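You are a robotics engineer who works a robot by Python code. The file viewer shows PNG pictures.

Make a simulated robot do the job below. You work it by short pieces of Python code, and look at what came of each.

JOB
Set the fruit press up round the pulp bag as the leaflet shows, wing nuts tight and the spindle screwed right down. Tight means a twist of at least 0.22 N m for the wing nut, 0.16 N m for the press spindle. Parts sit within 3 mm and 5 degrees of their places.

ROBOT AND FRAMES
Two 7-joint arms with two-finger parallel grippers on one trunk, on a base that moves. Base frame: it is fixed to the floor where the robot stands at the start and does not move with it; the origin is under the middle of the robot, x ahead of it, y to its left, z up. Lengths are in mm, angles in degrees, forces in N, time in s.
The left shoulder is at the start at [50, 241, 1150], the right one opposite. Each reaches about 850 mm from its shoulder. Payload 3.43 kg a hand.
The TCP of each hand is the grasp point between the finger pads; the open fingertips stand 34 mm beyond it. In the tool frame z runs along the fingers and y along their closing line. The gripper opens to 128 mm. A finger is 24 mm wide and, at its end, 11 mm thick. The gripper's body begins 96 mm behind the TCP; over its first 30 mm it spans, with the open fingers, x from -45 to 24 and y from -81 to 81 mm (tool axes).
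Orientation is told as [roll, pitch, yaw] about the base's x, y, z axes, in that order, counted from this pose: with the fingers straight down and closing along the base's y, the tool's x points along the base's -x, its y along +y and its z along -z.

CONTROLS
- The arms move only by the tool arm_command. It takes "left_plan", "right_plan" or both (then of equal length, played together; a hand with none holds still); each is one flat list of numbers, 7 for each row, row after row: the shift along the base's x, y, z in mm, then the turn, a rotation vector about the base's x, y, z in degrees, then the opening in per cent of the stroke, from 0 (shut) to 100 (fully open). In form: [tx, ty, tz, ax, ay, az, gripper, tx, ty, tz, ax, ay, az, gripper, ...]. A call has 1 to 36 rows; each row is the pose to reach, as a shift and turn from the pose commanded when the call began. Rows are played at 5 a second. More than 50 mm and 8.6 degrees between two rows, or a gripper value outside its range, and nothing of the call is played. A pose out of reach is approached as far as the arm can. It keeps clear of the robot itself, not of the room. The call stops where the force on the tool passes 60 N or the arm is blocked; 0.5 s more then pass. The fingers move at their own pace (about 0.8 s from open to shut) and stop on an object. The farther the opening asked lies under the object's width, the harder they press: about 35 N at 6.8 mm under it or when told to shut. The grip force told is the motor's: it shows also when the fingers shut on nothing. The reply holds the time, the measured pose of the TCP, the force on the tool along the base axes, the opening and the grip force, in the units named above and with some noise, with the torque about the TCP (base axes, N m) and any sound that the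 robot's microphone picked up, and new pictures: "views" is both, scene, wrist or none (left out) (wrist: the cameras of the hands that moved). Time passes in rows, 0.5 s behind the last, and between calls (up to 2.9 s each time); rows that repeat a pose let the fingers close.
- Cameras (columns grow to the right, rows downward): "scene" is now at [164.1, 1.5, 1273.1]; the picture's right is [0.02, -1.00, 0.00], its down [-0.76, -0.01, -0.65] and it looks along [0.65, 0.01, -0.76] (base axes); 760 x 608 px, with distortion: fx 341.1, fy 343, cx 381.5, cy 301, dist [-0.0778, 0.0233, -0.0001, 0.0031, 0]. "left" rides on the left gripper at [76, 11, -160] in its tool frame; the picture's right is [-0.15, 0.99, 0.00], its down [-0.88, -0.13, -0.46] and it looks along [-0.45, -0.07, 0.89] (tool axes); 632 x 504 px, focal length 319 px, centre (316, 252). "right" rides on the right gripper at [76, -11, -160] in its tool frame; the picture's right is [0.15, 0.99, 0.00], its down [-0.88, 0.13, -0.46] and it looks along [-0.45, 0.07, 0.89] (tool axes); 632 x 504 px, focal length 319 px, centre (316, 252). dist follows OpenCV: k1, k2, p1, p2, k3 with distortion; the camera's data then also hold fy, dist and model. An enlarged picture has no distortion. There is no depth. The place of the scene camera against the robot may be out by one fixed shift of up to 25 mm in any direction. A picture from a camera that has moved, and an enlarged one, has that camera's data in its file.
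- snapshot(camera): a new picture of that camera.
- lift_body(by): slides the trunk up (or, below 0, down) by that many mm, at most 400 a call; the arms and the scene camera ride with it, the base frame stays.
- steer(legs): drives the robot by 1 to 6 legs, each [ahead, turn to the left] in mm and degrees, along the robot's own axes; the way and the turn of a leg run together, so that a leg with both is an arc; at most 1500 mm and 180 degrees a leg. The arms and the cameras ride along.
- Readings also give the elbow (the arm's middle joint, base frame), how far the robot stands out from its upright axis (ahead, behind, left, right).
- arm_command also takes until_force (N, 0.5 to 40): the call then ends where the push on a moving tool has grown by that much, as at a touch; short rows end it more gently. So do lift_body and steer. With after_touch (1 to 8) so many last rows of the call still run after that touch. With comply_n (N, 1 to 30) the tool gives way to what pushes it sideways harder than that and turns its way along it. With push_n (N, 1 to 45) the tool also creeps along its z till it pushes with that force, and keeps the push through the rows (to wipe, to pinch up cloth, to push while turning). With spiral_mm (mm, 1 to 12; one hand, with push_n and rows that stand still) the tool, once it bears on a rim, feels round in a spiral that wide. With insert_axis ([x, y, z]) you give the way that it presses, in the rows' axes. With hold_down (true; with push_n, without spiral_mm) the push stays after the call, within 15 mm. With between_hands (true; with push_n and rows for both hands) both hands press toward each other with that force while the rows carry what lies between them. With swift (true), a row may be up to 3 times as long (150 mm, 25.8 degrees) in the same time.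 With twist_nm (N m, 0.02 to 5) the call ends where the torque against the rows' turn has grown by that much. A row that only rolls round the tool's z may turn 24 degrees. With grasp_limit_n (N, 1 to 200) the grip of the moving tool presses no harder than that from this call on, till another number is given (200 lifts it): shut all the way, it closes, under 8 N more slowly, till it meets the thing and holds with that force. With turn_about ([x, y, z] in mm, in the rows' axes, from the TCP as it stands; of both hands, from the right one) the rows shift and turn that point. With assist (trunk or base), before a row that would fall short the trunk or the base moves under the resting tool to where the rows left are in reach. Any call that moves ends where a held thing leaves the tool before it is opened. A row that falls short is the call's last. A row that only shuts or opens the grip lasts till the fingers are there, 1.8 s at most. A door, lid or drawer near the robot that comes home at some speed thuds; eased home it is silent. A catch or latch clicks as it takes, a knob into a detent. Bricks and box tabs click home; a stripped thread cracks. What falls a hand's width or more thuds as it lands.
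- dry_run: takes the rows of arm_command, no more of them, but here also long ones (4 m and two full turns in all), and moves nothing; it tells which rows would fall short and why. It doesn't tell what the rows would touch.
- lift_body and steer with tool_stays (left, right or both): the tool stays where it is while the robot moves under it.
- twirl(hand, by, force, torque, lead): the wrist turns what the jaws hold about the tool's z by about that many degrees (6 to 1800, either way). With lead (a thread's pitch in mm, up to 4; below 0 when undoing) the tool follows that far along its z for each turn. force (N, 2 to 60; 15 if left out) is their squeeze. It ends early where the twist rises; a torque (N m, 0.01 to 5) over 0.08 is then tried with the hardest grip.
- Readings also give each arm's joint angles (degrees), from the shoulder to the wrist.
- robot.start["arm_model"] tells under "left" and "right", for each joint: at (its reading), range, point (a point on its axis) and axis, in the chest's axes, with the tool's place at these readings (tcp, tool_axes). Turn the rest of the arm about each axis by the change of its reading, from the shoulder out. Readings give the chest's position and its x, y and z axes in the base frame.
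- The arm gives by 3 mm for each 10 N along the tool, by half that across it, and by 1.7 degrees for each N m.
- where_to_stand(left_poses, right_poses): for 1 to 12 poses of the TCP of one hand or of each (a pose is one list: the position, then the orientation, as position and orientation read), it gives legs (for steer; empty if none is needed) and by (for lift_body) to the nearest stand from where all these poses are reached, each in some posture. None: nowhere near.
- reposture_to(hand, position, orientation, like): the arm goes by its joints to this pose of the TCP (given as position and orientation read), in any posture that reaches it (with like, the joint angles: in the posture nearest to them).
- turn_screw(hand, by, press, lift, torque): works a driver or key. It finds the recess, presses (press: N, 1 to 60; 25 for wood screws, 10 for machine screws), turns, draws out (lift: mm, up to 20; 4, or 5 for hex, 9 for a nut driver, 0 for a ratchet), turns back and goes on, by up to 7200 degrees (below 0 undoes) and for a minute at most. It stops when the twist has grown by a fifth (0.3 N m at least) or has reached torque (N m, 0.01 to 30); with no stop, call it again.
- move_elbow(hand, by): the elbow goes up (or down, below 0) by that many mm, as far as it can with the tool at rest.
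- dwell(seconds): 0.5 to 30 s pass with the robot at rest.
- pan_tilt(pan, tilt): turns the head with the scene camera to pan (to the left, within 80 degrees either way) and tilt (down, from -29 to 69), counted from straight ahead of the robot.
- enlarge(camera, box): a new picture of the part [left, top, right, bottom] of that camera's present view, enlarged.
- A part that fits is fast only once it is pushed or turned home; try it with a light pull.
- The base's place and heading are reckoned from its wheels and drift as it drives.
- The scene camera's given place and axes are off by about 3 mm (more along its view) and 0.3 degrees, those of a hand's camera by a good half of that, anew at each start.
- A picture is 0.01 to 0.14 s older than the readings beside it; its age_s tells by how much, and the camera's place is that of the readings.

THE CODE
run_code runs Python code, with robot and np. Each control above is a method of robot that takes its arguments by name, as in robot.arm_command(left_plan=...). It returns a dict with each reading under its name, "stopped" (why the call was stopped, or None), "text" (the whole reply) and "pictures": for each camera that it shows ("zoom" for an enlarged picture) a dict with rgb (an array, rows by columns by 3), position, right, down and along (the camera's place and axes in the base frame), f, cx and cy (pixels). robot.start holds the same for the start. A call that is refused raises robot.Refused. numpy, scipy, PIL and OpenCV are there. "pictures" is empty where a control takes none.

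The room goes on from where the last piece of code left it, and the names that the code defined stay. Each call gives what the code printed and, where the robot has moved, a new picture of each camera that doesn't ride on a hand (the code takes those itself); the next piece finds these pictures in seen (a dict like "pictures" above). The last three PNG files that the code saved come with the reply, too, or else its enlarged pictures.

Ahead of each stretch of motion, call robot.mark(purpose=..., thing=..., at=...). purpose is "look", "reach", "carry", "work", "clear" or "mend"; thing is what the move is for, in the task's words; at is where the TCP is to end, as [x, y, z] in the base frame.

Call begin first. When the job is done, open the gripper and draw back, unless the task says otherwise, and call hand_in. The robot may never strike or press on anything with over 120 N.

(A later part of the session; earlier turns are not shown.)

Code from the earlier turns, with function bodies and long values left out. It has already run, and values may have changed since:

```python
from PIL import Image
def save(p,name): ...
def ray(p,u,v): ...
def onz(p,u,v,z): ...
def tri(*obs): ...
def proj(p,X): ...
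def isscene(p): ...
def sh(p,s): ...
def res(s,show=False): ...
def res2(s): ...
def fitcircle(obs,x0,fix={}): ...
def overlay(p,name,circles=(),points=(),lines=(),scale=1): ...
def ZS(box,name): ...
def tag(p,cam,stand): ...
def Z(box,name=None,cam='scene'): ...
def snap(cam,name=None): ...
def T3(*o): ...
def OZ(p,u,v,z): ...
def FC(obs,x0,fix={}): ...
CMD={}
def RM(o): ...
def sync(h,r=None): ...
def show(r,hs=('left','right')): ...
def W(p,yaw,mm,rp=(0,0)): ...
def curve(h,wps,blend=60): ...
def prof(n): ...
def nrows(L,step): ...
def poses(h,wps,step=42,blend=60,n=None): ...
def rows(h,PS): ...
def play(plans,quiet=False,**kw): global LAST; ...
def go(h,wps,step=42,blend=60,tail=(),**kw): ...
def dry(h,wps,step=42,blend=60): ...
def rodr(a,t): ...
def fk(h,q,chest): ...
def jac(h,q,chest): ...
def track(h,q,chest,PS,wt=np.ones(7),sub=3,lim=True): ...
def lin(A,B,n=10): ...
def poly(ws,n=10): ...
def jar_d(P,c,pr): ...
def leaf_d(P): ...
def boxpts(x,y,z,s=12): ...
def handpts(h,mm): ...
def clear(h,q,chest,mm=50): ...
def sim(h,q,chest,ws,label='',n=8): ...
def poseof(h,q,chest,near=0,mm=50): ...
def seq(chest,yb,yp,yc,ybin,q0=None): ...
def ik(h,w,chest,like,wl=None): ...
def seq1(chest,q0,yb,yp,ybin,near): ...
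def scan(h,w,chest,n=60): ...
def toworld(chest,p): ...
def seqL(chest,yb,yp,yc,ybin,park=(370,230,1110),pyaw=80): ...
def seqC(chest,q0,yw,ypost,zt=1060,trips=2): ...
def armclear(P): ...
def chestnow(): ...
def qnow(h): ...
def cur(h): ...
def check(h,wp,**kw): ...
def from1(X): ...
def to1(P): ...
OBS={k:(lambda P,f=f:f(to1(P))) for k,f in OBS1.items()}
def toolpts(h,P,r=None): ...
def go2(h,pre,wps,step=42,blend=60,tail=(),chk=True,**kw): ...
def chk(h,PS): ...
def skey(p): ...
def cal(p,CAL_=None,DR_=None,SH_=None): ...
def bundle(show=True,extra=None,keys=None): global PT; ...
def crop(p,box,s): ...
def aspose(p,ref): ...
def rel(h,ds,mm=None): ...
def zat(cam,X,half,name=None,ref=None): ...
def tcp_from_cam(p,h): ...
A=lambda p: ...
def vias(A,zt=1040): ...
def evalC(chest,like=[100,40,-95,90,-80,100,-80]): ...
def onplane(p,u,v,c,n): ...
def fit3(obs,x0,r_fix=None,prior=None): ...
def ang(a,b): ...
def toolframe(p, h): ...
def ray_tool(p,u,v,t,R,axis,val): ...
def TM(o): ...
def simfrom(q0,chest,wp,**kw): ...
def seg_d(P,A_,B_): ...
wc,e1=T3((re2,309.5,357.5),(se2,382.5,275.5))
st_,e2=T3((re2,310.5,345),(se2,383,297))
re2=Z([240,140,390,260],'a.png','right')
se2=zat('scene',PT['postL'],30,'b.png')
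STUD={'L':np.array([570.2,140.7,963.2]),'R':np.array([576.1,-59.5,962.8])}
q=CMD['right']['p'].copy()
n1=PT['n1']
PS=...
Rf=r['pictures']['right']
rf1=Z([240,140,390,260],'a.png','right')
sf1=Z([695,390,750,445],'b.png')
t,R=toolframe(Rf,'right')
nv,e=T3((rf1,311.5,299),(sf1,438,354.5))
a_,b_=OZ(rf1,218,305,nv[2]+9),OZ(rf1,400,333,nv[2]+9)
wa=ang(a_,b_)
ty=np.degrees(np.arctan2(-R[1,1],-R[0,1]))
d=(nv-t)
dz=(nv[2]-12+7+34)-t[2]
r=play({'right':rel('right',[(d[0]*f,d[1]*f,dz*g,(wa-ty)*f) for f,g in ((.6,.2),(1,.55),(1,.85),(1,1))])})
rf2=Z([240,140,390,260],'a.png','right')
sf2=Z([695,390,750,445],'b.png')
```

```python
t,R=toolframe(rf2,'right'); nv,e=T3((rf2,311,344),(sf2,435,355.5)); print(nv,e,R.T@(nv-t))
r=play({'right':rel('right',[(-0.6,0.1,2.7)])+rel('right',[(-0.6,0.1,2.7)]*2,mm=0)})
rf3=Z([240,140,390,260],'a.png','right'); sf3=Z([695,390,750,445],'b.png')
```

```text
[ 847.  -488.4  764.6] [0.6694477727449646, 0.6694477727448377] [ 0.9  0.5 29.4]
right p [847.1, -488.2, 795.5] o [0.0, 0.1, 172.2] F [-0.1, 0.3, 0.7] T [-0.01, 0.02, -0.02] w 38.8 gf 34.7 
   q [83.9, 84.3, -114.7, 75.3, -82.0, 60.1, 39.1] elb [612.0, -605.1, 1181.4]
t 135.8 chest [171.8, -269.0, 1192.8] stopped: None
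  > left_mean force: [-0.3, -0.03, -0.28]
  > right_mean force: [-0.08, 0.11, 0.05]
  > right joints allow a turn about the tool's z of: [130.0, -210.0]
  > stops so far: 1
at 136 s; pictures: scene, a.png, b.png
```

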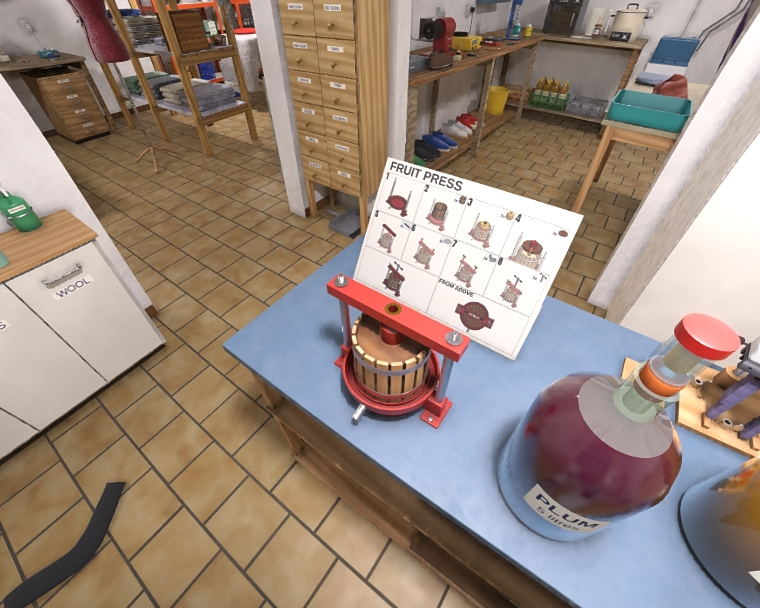

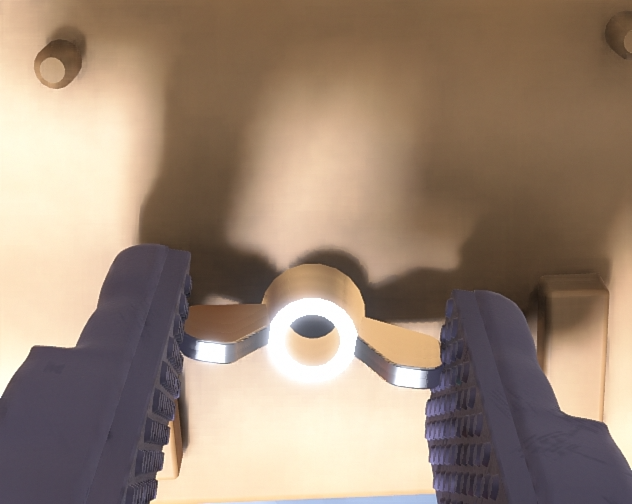

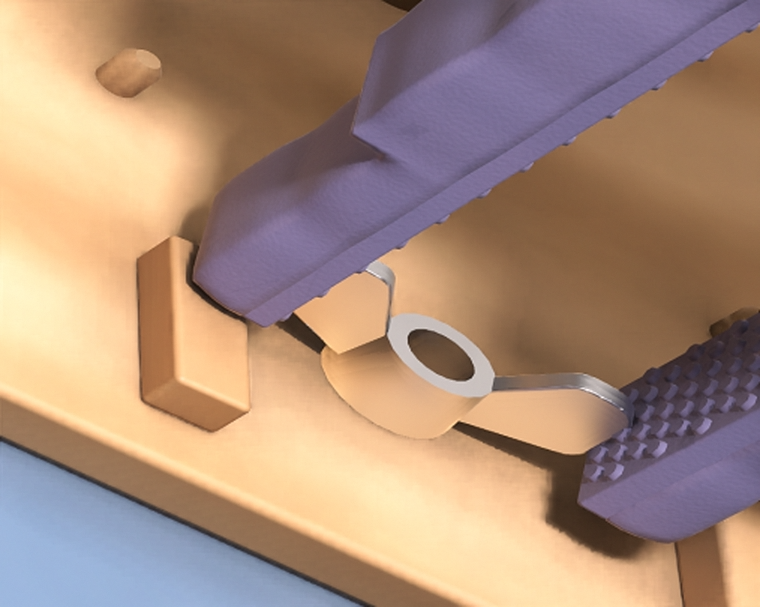

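```python
t,R=toolframe(rf3,'right'); nv,e=T3((rf3,312,340),(sf3,441,355)); NT=R.T@(nv-t); print(NT)
CMD['right']['p']=(CMD['right']['p']+np.array(r['right_position'])+t)/3; q=CMD['right']['p'].copy(); y0=CMD['right']['o'][2]
sL=STUD['L']
wp=[W([q[0]+8,q[1],940],y0,0),W([860,-310,1020],-130,0),W([740,-60,1050],-30,0),W([*sL[:2],1050],45,0),W([*sL[:2],1012],45,0)]
check('right',wp,blend=[45,80,70,18],step=45)
```

```text
[ 1.5 -0.6 30.5]
sim q [  96.  -10.  -91.   37.  -84.   94. -136.] elb [ 544. -158. 1226.] err 0.2 margin [67. 12. 33. 32. 74. 18. 35.] [(('hand', 'postL'), 18), (('fore', 'apple'), 39), (('hand', 'apple'), 44)]
Traceback (most recent call last):
  File "code103", line 6, in <module>
    check('right',wp,blend=[45,80,70,18],step=45)
    ~~~~~^^^^^^^^^^^^^^^^^^^^^^^^^^^^^^^^^^^^^^^^
  File "code41", line 9, in check
    sim(h,qnow(h),chestnow(),[cur(h)]+list(poses(h,wp,**kw)),'sim',n=1); dry(h,wp,**kw)
                                                                         ~~~^^^^^^^^^^^
  File "code23", line 66, in dry
    PS=poses(h,wps,step,blend); t=robot.dry_run(**{h+'_plan':rows(h,PS)})['text']; print(len(PS),'rows:',t)
                                  ~~~~~~~~~~~~~^^^^^^^^^^^^^^^^^^^^^^^^^^
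Refused: plan must be a list of 7 to 252 entries
at 136 s; pictures: none, as the robot has not moved
```

```python
wp=[W([q[0]+3,q[1],860],y0,0),W([q[0]+12,q[1]+10,965],y0+22,0),W([860,-310,1020],-115,0),W([740,-60,1050],-35,0),W([*sL[:2],1050],36,0),W([*sL[:2],1012],40,0)]
kw=dict(blend=[20,45,80,70,18],step=48)
check('right',wp,**kw)
robot.mark(purpose='carry',thing='wing nut',at=[sL[0],sL[1],1006])
r=go('right',wp,views='wrist',**kw); Rg=r['pictures']['right']; print(toolframe(Rg,'right')[0])
rg1=Z([240,140,390,260],'a.png','right'); sg1=zat('scene',PT['postL'],30,'b.png')
```

```text
sim q [  97.  -10.  -91.   37.  -84.   94. -131.] elb [ 544. -158. 1227.] err 0.3 margin [67. 12. 33. 32. 74. 18. 41.] [(('hand', 'postL'), 18), (('fore', 'apple'), 40), (('hand', 'apple'), 44)]
33 rows: every row is in reach
right p [571.3, 139.5, 1011.2] o [0.0, -0.2, 40.1] F [-0.4, 0.7, -0.1] T [0.0, -0.02, -0.01] w 38.8 gf 34.7 
   q [96.5, -9.7, -91.2, 36.8, -84.4, 93.7, -131.1] elb [545.9, -157.0, 1228.9]
t 142.9 chest [171.8, -268.9, 1192.9] stopped: None
  > right joints allow a turn about the tool's z of: [300.0, -40.0]
  > stops so far: 1
[ 571.9  142.9 1011.9]
at 143 s; pictures: scene, a.png, b.png
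```

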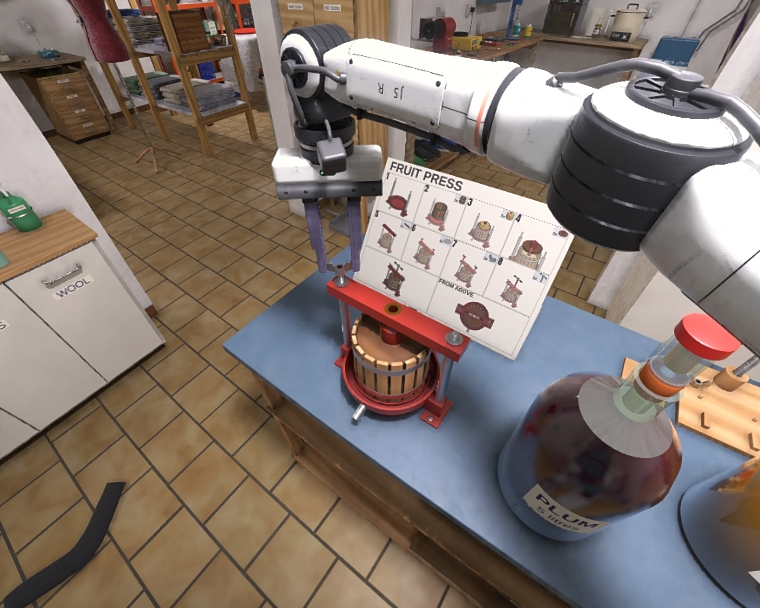

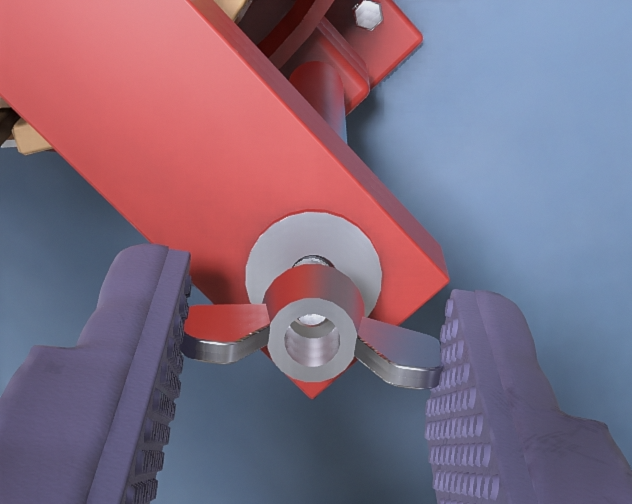

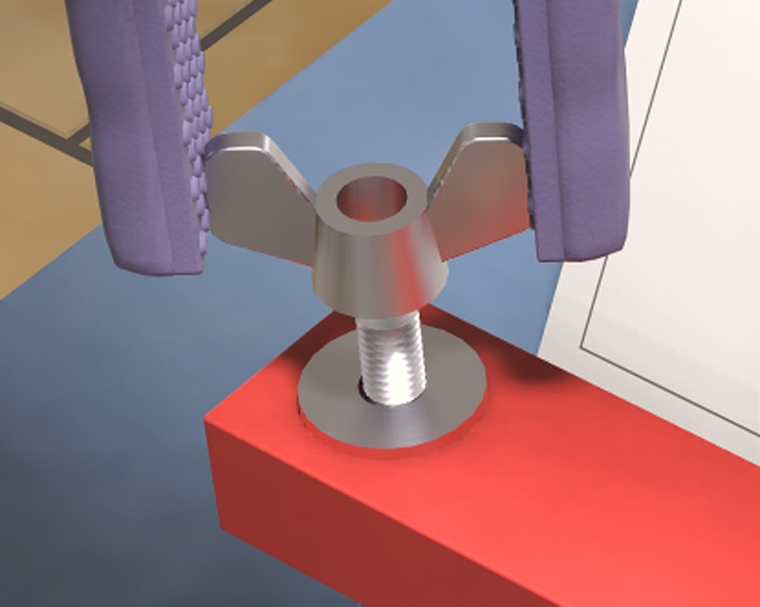

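```python
nv,e1=T3((rg1,312,340),(sg1,371.5,199)); st_,e2=T3((rg1,312.5,306.5),(sg1,384,297.5)); wv,e3=T3((rg1,314,277),(sg1,392.5,384.5))
print(nv,e1,st_,e2,wv,e3,st_-nv)
C=[[*st_,3],[st_[0],st_[1],st_[2]-1,4],[st_[0],st_[1],wv[2],4],[*nv,4.3],[*nv,6.8],[nv[0],nv[1],nv[2]-12,8.4],[*wv,12]]
overlay(cal(rg1),'a.png',circles=C,scale=3); Image.open('a.png').crop((600,550,1300,1250)).save('a.png'); overlay(cal(sg1),'b.png',circles=C)
```

```text
[572.5 143.1 976.5] [0.5212602252468559, 0.5212602252468062] [572.9 143.4 960.1] [0.6131169363694753, 0.6131169363693366] [572.7 143.4 945.5] [0.6222602754640063, 0.6222602754639133] [  0.4   0.3 -16.5]
at 143 s; pictures: a.png, b.png
```

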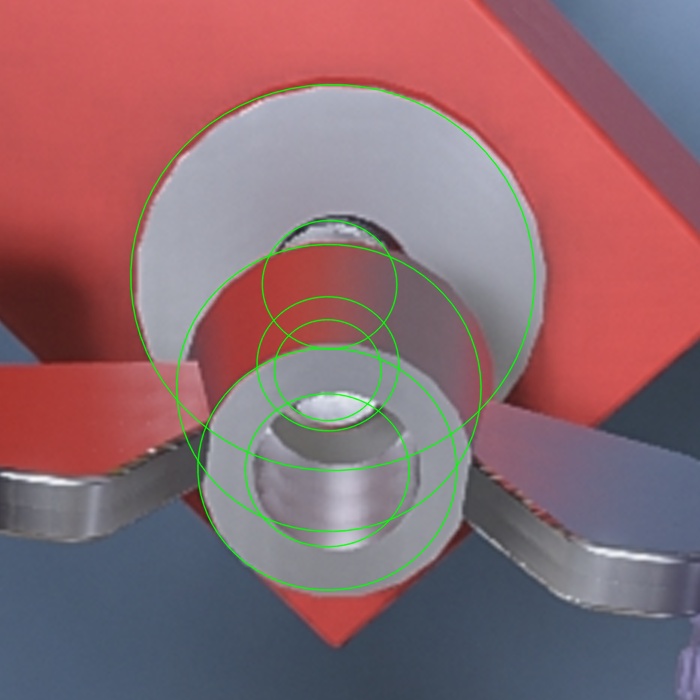

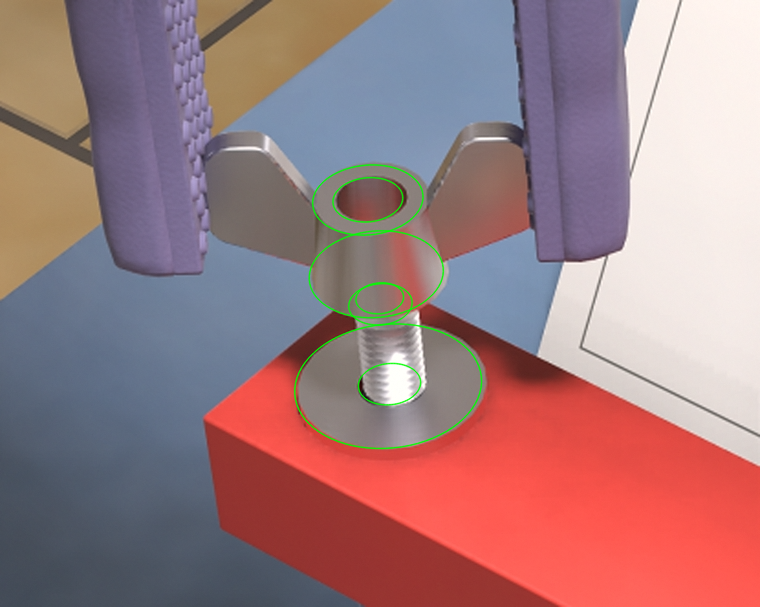

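```python
def play_keep(h,PS,**kw):
    # like play, but after a stop keep the commanded x, y and heading (the rows' last) and take only the height from the readings
    r=play({h:PS},**kw)
    if r['stopped'] or 'push_n' in kw:
        CMD[h]['p'][:2]=PS[-1][:2]; CMD[h]['o']=np.array(PS[-1][3:6])
    return r
r=play_keep('right',rel('right',[(0.3,0.3,-z) for z in (2,3.5,4.7,5.7,6.7,7.7,8.7,9.7,10.7,12,14,16,18)]),until_force=3)
rg2=Z([240,140,390,260],'a.png','right'); sg2=zat('scene',PT['postL'],30,'b.png')
```

```text
right p [572.4, 141.0, 998.2] o [0.0, -0.2, 40.1] F [0.6, 1.5, 0.0] T [0.01, -0.06, 0.02] w 38.8 gf 35.0 
   q [95.2, -9.5, -91.7, 37.3, -85.0, 92.4, -130.9] elb [546.8, -158.0, 1222.2]
t 145.9 chest [171.8, -268.9, 1192.9] stopped: stopped in row 13 (right hand): the force on the tool changed by as much as was asked; the commanded pose now lies on the row's line, as far along as the tool got
  > right joints allow a turn about the tool's z of: [300.0, -40.0]
  > stops so far: 1
  > stopped in row 13 (right hand): the force on the tool changed by as much as was asked; the commanded pose now lies on the row's line, as far along as the tool got
at 146 s; pictures: scene, a.png, b.png
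```

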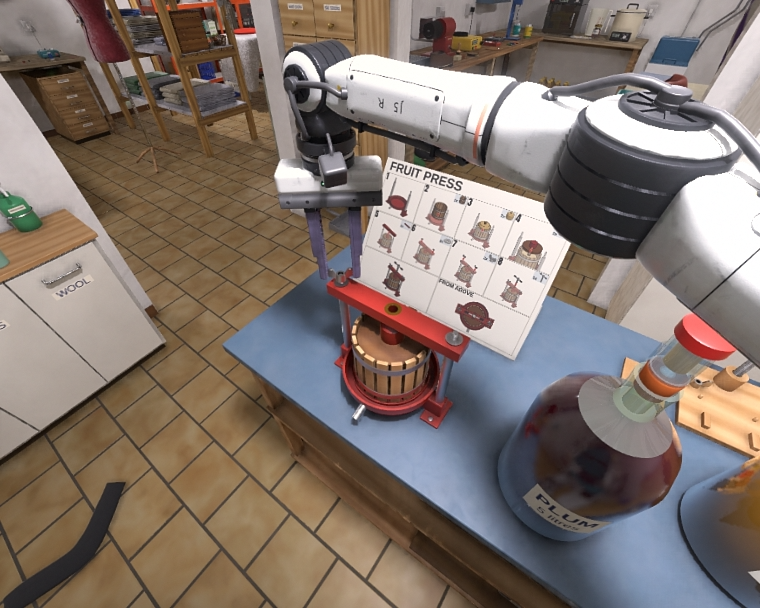

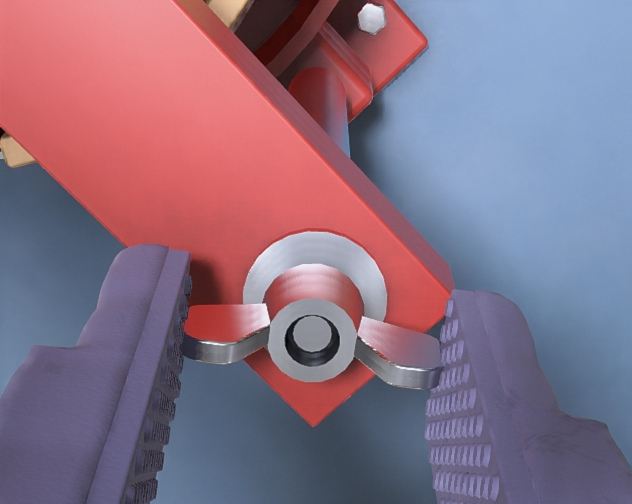

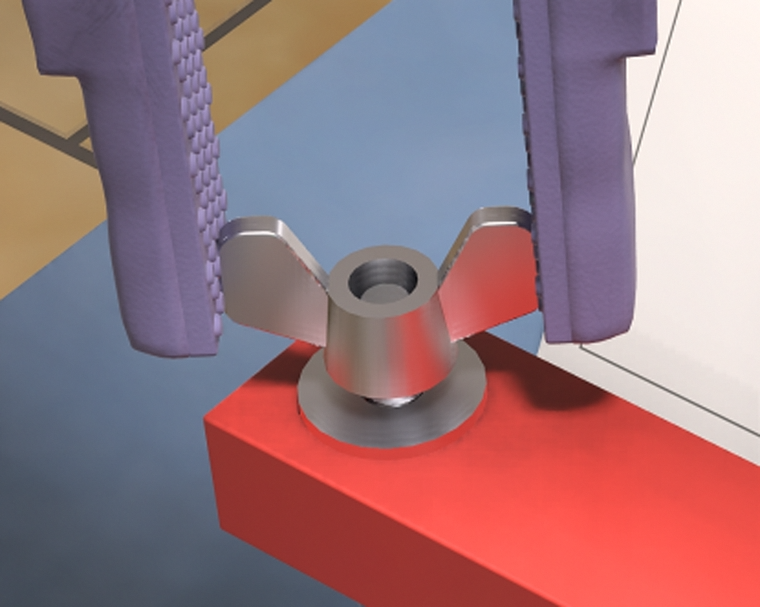

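```python
def turnrows(deg,n,pitch,pre=0.,mm=None):
    return rel('right',[(0,0,-pre*min(1,(i+1)/2)-pitch*deg*(i+1)/n/360,-deg*(i+1)/n) for i in range(n)],mm=mm)
robot.mark(purpose='work',thing='wing nut',at=(CMD['right']['p']-[0,0,5]).tolist())
try:
    r=play_keep('right',turnrows(270,15,1.25,pre=0.8),twist_nm=0.15)
except robot.Refused as e: print('refused',e)
rg3=Z([240,140,390,260],'a.png','right'); sg3=zat('scene',PT['postL'],30,'b.png')
```

```text
right p [569.9, 141.5, 998.1] o [0.0, -0.3, 130.2] F [-3.2, 0.5, 0.2] T [-0.04, -0.05, 0.02] w 38.8 gf 34.9 
   q [96.7, -9.5, -96.3, 37.4, -79.9, 90.6, 138.7] elb [544.4, -158.9, 1224.3]
t 149.4 chest [171.5, -268.9, 1192.9] stopped: None
  > right joints allow a turn about the tool's z of: [30.0, -310.0]
  > stops so far: 1
at 149 s; pictures: scene, a.png, b.png
```

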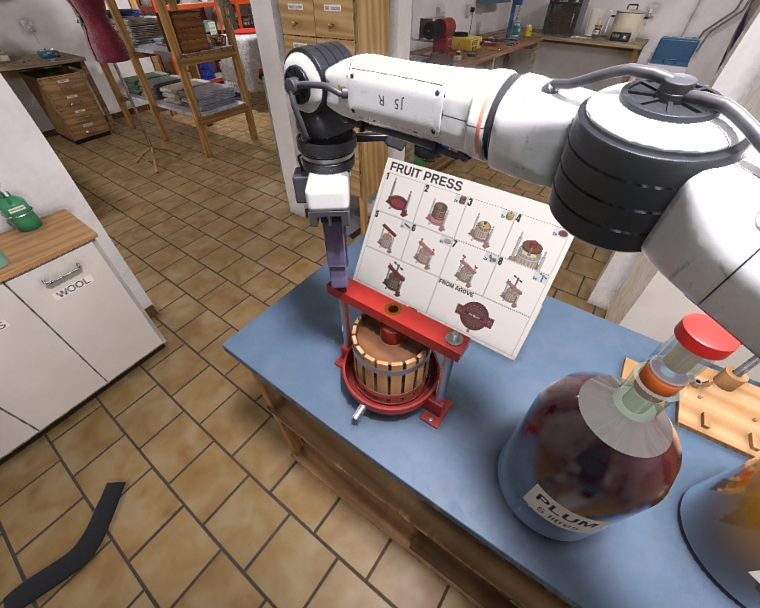

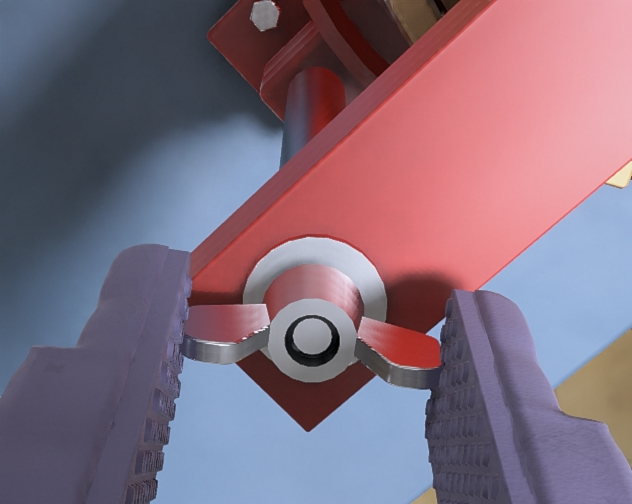

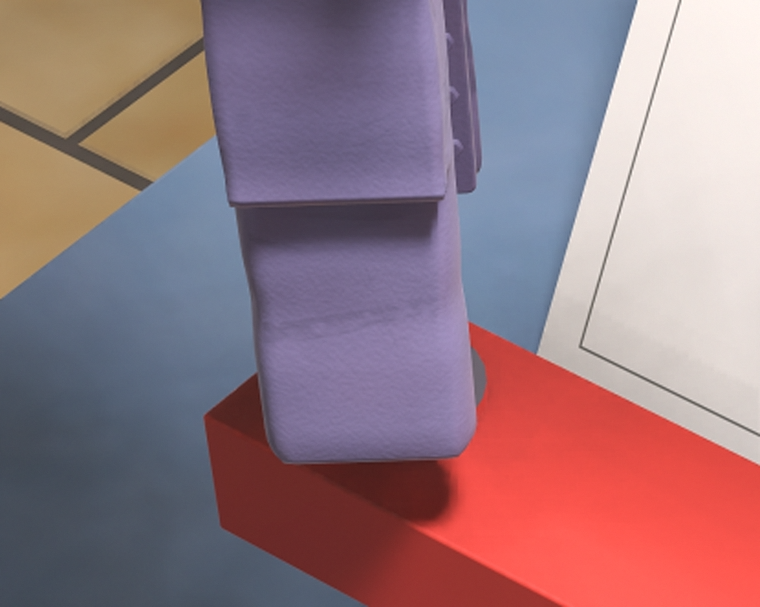

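```python
def stroke(pitch,opn,back=180,fwd=180,n=9,shift=(0,0,0),twist=0.12,quiet=False):
    s=np.array(shift,float); nb=int(np.ceil(back/23))
    PS=rel('right',[(0,0,0,0)],mm=opn)+rel('right',[(*(s*(i+1)/nb),back*(i+1)/nb) for i in range(nb)],mm=opn)+rel('right',[(*s,back)],mm=0)
    if fwd: PS+=rel('right',[(s[0],s[1],s[2]-pitch*fwd*(i+1)/n/360,back-fwd*(i+1)/n) for i in range(n)],mm=0)
    y0=CMD['right']['o'][2]
    r=play_keep('right',PS,quiet=True,twist_nm=twist)
    if r['stopped']: CMD['right']['o'][2]=unwrap(r['right_orientation'][2],y0+back-fwd/2)
    print(r['t'],r['right_position'],r['right_orientation'],'F',r['right_contact_force'],'T',r['right_wrist_torque'],'w',r['right_gripper_width'],'q7',r['right_joint angles'][6],'elb',r['right_elbow'][2],r['stopped'],[l for l in r['text'].split('\n') if 'sound' in l or 'heard' in l or 'click' in l or 'crack' in l])
    return r
def unwrap(a,near): return (a-near+180)%360-180+near
NB=[289,196,339,244]
ims=[Z(NB,None,'right')]
for i in range(3):
    r=stroke(1.25,49,shift=(-0.4,0.1,0) if i==0 else (0,0,0)); ims.append(Z(NB,None,'right'))
    if r['stopped']: break
def strip(ims,box,name): Image.fromarray(np.hstack([p['rgb'][box[1]:box[3],box[0]:box[2]] for p in ims])).save(name)
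strip(ims,(150,0,480,504),'a.png'); print(ims[0]['f'])
```

```text
154.8 [571.9, 139.8, 996.2] [0.1, 0.0, 129.9] F [0.6, -2.9, -0.5] T [-0.02, 0.01, 0.03] w 38.8 q7 138.9 elb 1225.9 None []
160.3 [571.6, 139.8, 996.1] [-0.2, 0.1, 129.5] F [0.9, -1.2, 3.8] T [0.02, 0.01, 0.02] w 38.8 q7 139.6 elb 1224.9 None []
165.6 [571.5, 140.0, 994.6] [0.0, -0.1, 130.0] F [-1.3, -3.0, -0.3] T [0.01, 0.0, 0.08] w 38.8 q7 139.0 elb 1220.8 None []
3351.3
at 166 s; pictures: scene, a.png
```

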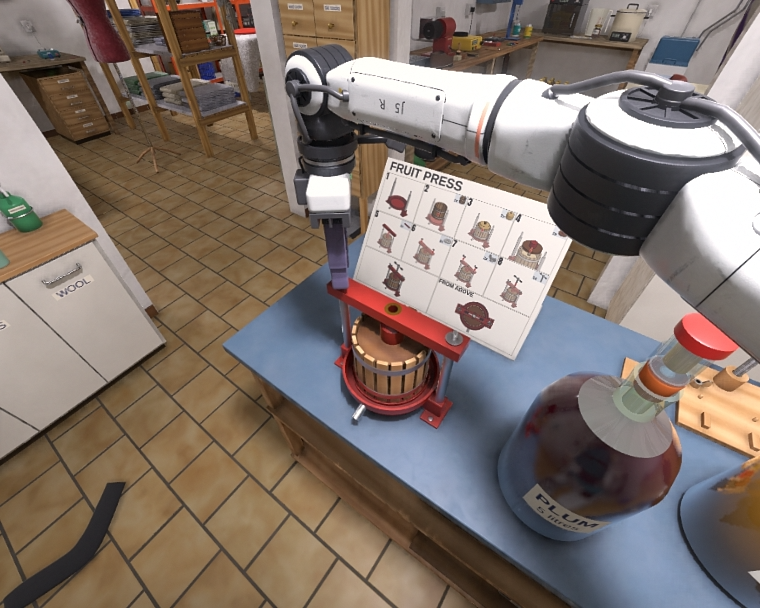

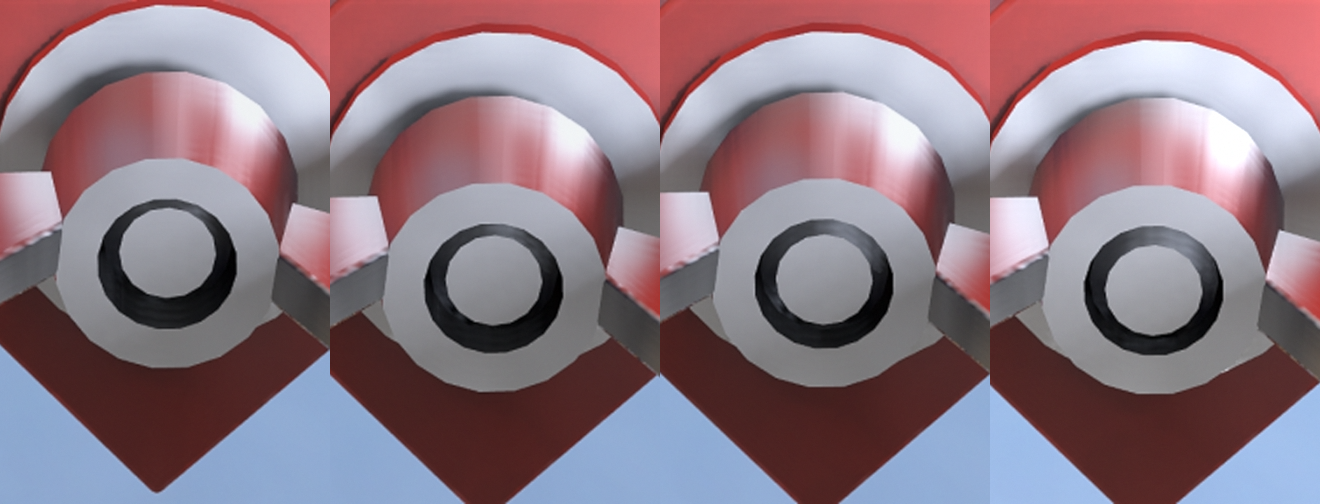

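```python
r=stroke(1.25,49,fwd=90,n=9,shift=(0,-0.3,0))
i1=Z(NB,'a.png','right'); sg3=zat('scene',PT['postL'],30,'b.png')
```

```text
171.0 [571.3, 141.5, 996.0] [-0.2, -0.1, -140.2] F [-0.2, -0.7, -1.2] T [0.0, 0.01, 0.03] w 38.8 q7 49.2 elb 1219.8 None []
at 171 s; pictures: scene, a.png, b.png
```

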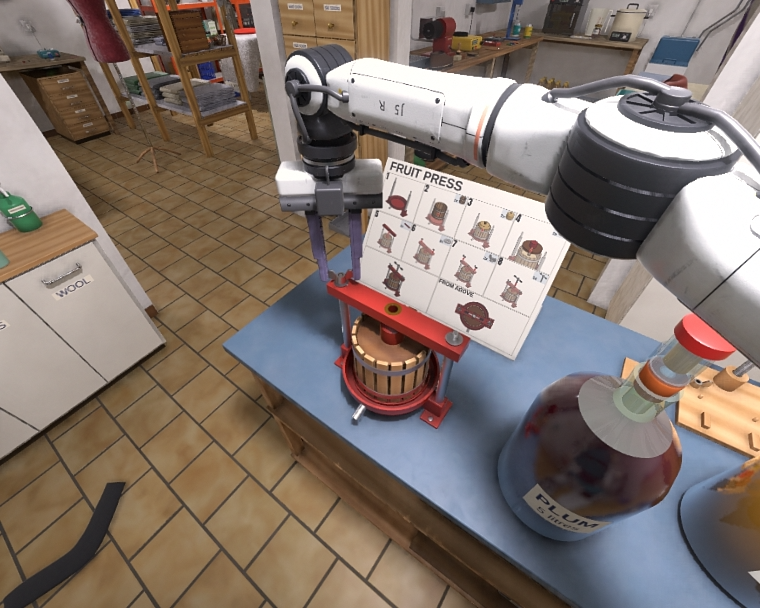

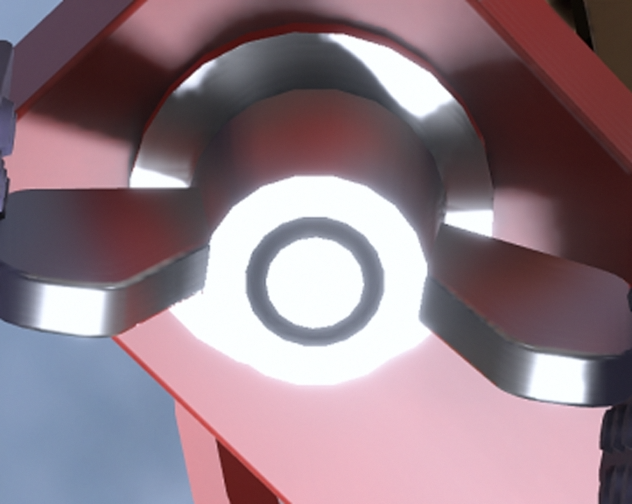

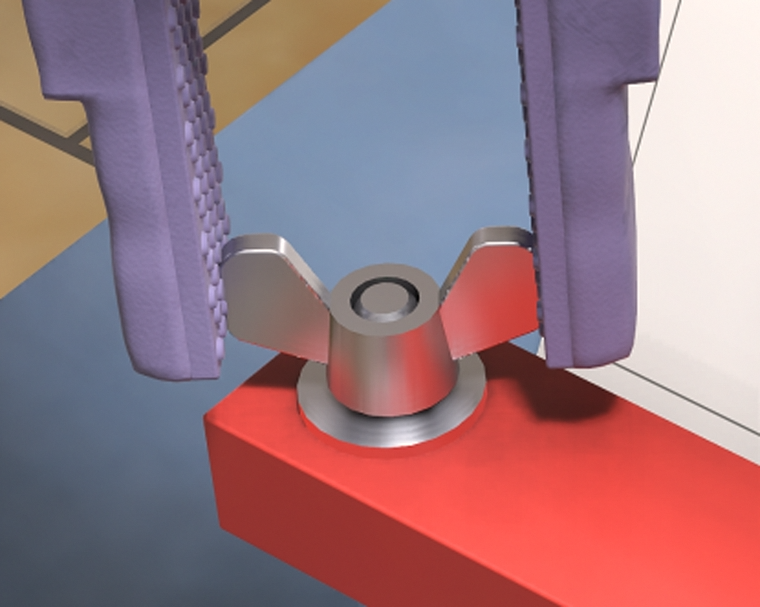

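```python
for n in (9,15):
    r=stroke(1.25,49,n=n)
    if r['stopped']: break
i1=Z(NB,'a.png','right'); sg3=zat('scene',PT['postL'],30,'b.png')
```

```text
176.2 [571.7, 140.0, 994.2] [0.0, -0.3, -139.9] F [0.9, -0.8, -0.2] T [-0.23, -0.06, -0.04] w 38.8 q7 48.8 elb 1218.5 None []
182.9 [571.9, 140.1, 994.5] [-0.2, -0.1, -140.1] F [-0.7, 0.9, 0.8] T [-0.01, 0.0, 0.05] w 38.8 q7 49.3 elb 1218.3 None []
at 183 s; pictures: scene, a.png, b.png
```

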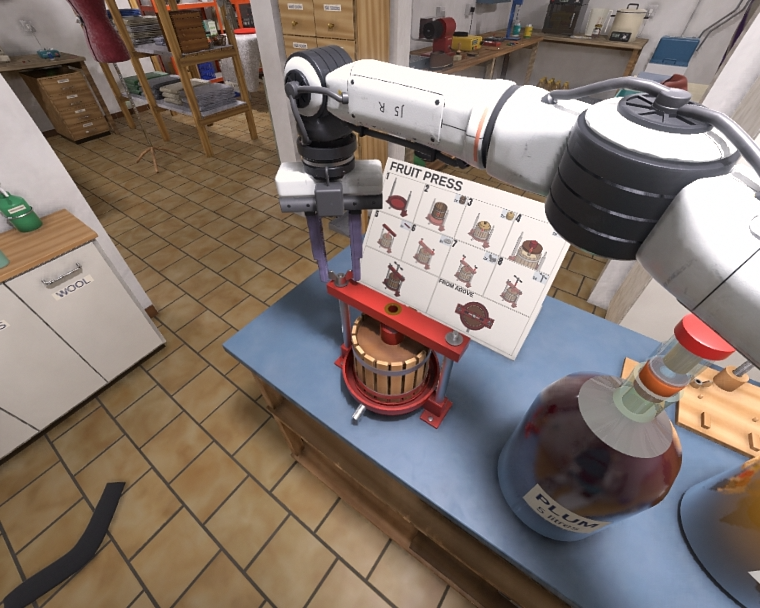

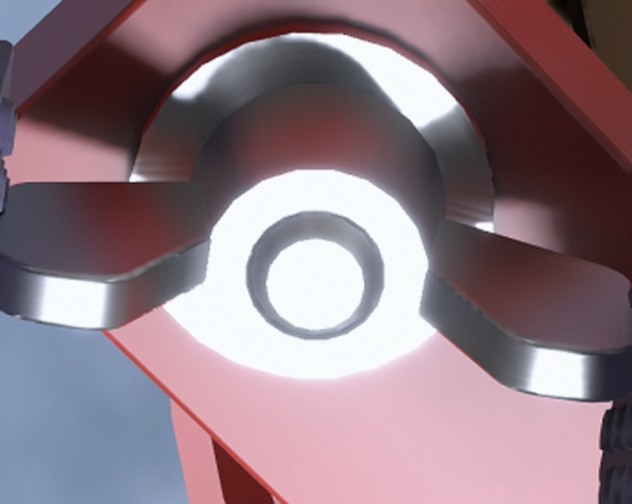

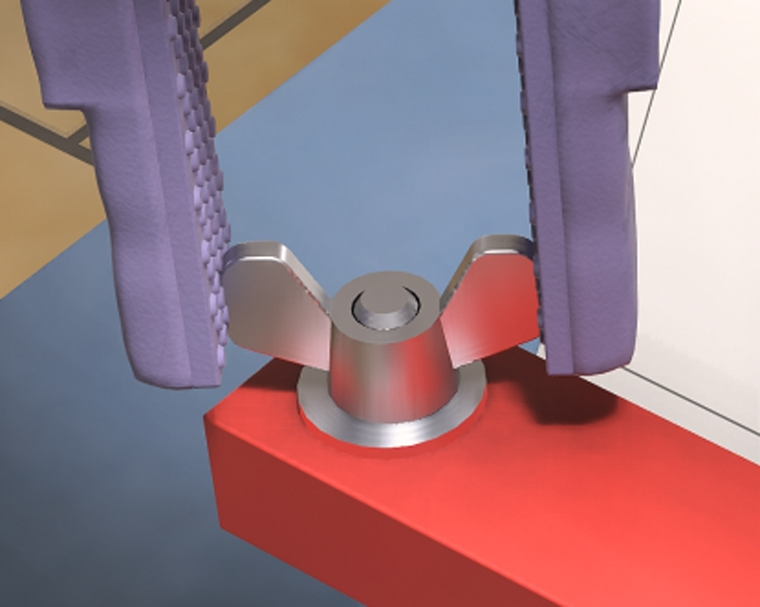

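```python
def turn(deg,n,pitch,twist,pre=0.):
    y0=CMD['right']['o'][2]
    r=play_keep('right',turnrows(deg,n,pitch,pre),twist_nm=twist)
    if r['stopped']: CMD['right']['o'][2]=unwrap(r['right_orientation'][2],y0-deg/2)
    return r
r=turn(115,23,1.25,0.25)
i1=Z(NB,'a.png','right'); sg3=zat('scene',PT['postL'],30,'b.png')
```

```text
right p [571.9, 140.3, 994.1] o [-0.1, -0.1, 105.1] F [0.5, 0.5, 0.3] T [0.0, -0.01, 0.09] w 38.8 gf 34.8 
   q [96.5, -9.6, -97.0, 37.5, -79.8, 90.2, 163.9] elb [544.6, -159.0, 1223.7]
t 187.8 chest [171.8, -269.0, 1193.2] stopped: None
  > right joints allow a turn about the tool's z of: [10.0, -330.0]
  > stops so far: 1
at 188 s; pictures: scene, a.png, b.png
```

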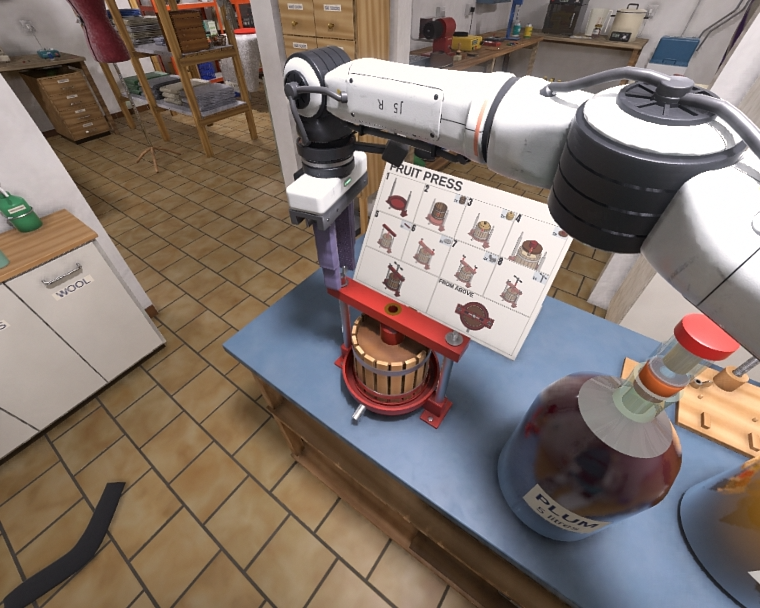

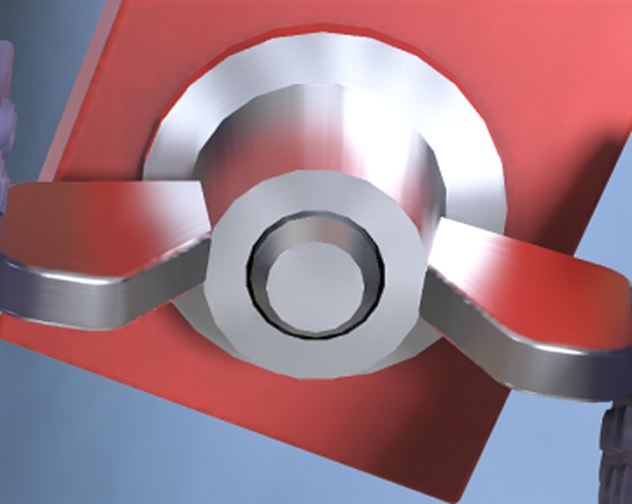

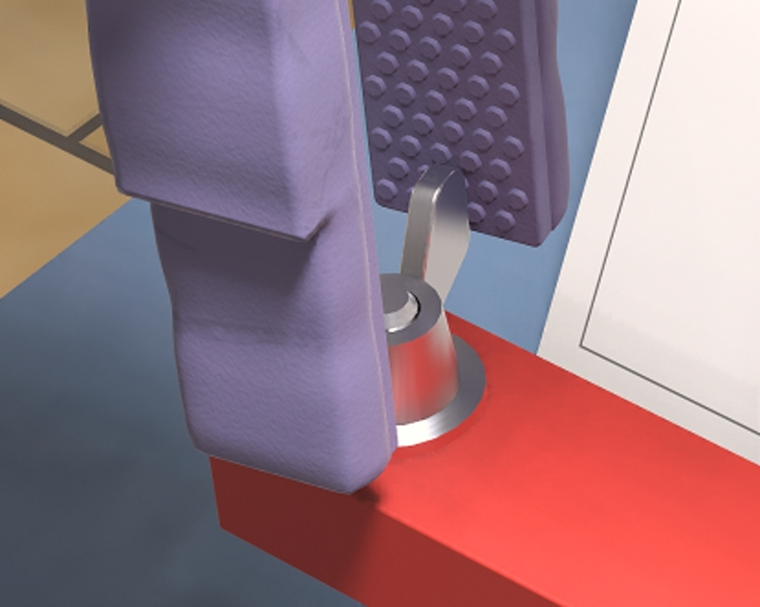

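```python
r=stroke(1.25,49,fwd=90,n=25,twist=0.32)
print(r['text'].split('\n')[-3:])
i1=Z(NB,'a.png','right'); sg3=zat('scene',PT['postL'],30,'b.png')
```

```text
197.2 [572.1, 140.3, 993.8] [0.1, 0.2, -158.3] F [-0.8, 1.3, 0.8] T [-0.14, -0.04, -0.28] w 38.8 q7 67.4 elb 1218.7 stopped in row 34 (right hand): the torque grew by the amount asked; the commanded pose is now the measured one []
['head pan, tilt: [-4.9, 45.0]', 'stops so far: 1', 'stopped in row 34 (right hand): the torque grew by the amount asked; the commanded pose is now the measured one']
at 197 s; pictures: scene, a.png, b.png
```

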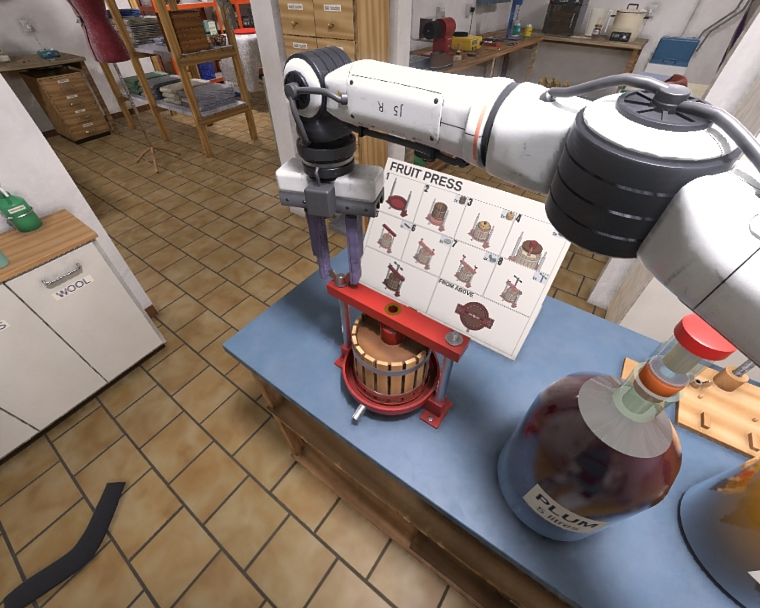

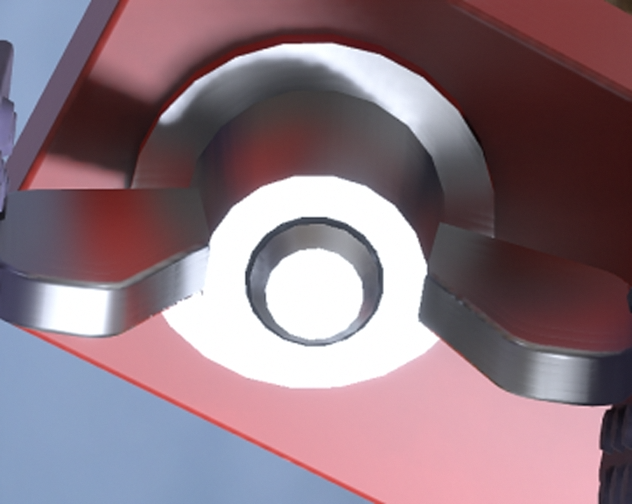

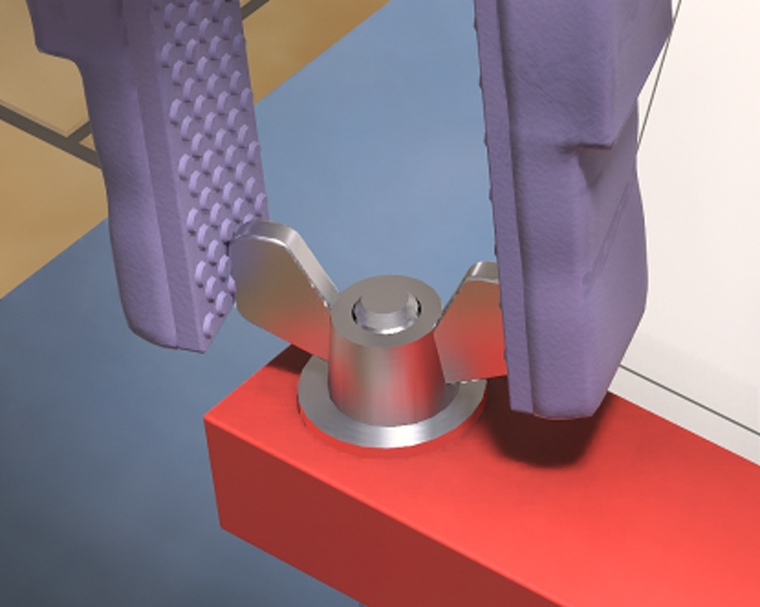

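```python
r=play({'right':rel('right',[(0,0,0,-1.5),(0,0,0,-3),(0,0,0,-4)])})
```

```text
right p [572.1, 140.3, 993.8] o [0.0, 0.1, -161.0] F [0.6, 0.1, 0.4] T [-0.05, -0.03, 0.39] w 38.8 gf 34.4 
   q [95.6, -9.4, -94.3, 37.7, -82.7, 91.1, 70.3] elb [549.0, -160.2, 1218.7]
t 198.1 chest [171.8, -268.9, 1193.2] stopped: None
  > right joints allow a turn about the tool's z of: [100.0, -240.0]
  > stops so far: 1
at 198 s; pictures: scene
```

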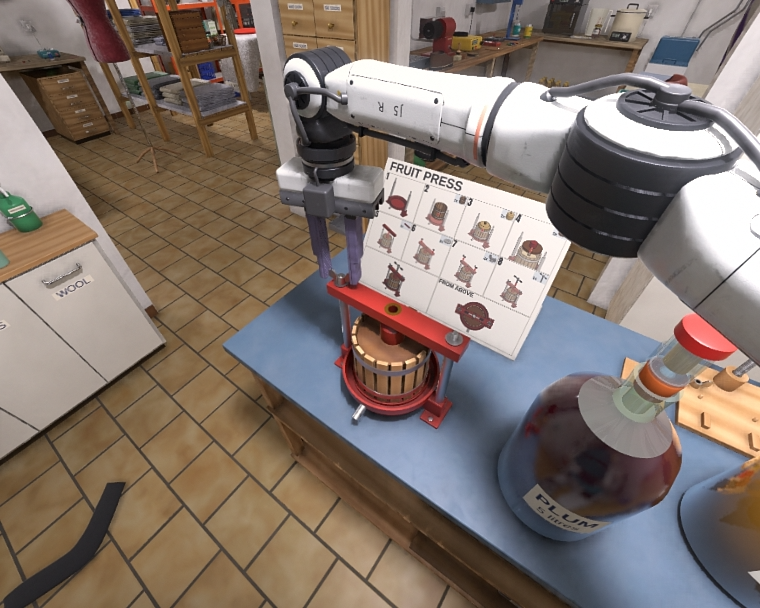

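```python
CMD['right']['p']=np.array([571.9,140.5,993.9]); CMD['right']['o']=np.array([0,0.1,-161.8]); q=CMD['right']['p'].copy(); QL=q.copy()
n2=PT['n2']+[-0.3,0,0]
PS=go2('right',[W(q,-161.8,49)],[W(q+[0,0,55],-161.8,49),W([740,-60,1045],-164,49),W([875,-300,1015],-167,49),W([n2[0]-1,n2[1],975],-168.4,49),W([n2[0],n2[1],820],-168.4,49)],blend=[22,70,70,30],step=40)
chk('right',PS)
print([round(float(OBS['spindle'](np.array([n2[0],n2[1],z])+handpts('right',49)@TM([0,0,-168.4]).T).min()),1) for z in (793,815,860,900)])
```

```text
sim q [  78.   70. -103.   55.  -79.   68.   14.] elb [ 652. -544. 1164.] err 0.2 margin [69. 13. 44. 33. 76. 19. 99.] [(('hand', 'spindle'), 7), (('hand', 'postL'), 19), (('hand', 'tube'), 30)]
27 every row is in reach
[5.5, 7.2, 7.2, 12.6]
at 198 s; pictures: scene
```

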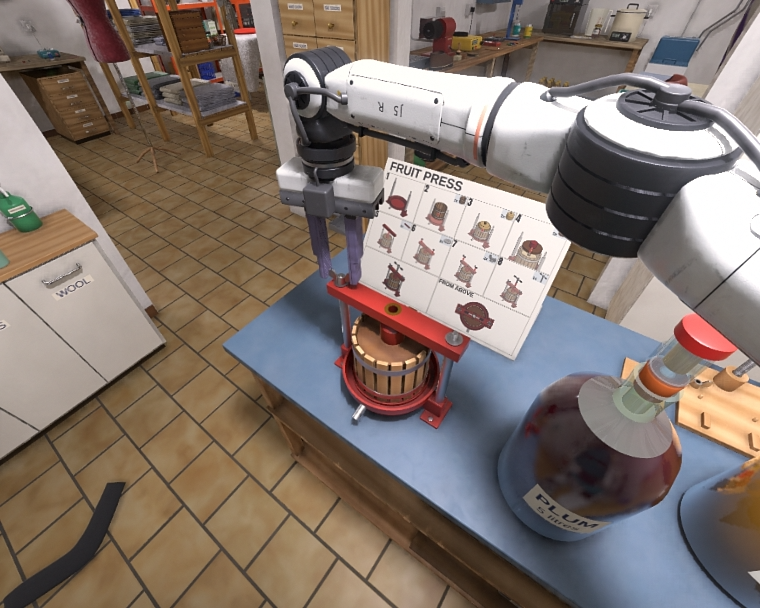

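```python
PS=go2('right',[W(q,-161.8,49)],[W(q+[0,0,55],-161.8,49),W([740,-60,1045],-164,49),W([875,-300,1015],-167,49),W([n2[0]-1,n2[1],975],-168.4,49),W([n2[0]-1,n2[1],918],-168.4,49)],blend=[22,70,70,28],step=40)
robot.mark(purpose='reach',thing='wing nut',at=[n2[0],n2[1],794])
r=play({'right':PS},views='wrist'); Rh=r['pictures']['right']; print(toolframe(Rh,'right')[0])
rh1=zat('right',n2,50,'a.png',Rh); sh1=Z([680,355,730,400],'b.png'); save(Rh,'c.png'); rh2=zat('right',PT['sp'],130,None,Rh)
```

```text
right p [911.2, -444.3, 917.6] o [0.1, 0.0, -168.4] F [0.0, 0.4, -0.9] T [-0.03, -0.03, -0.04] w 48.6 gf 0.1 
   q [88.7, 76.0, -96.2, 62.9, -86.9, 83.3, 17.4] elb [641.2, -568.5, 1189.0]
t 203.3 chest [171.8, -268.9, 1193.1] stopped: None
  > right joints allow a turn about the tool's z of: [150.0, -190.0]
  > stops so far: 1
[ 908.8 -441.7  917.7]
at 203 s; pictures: scene, a.png, b.png, c.png
```

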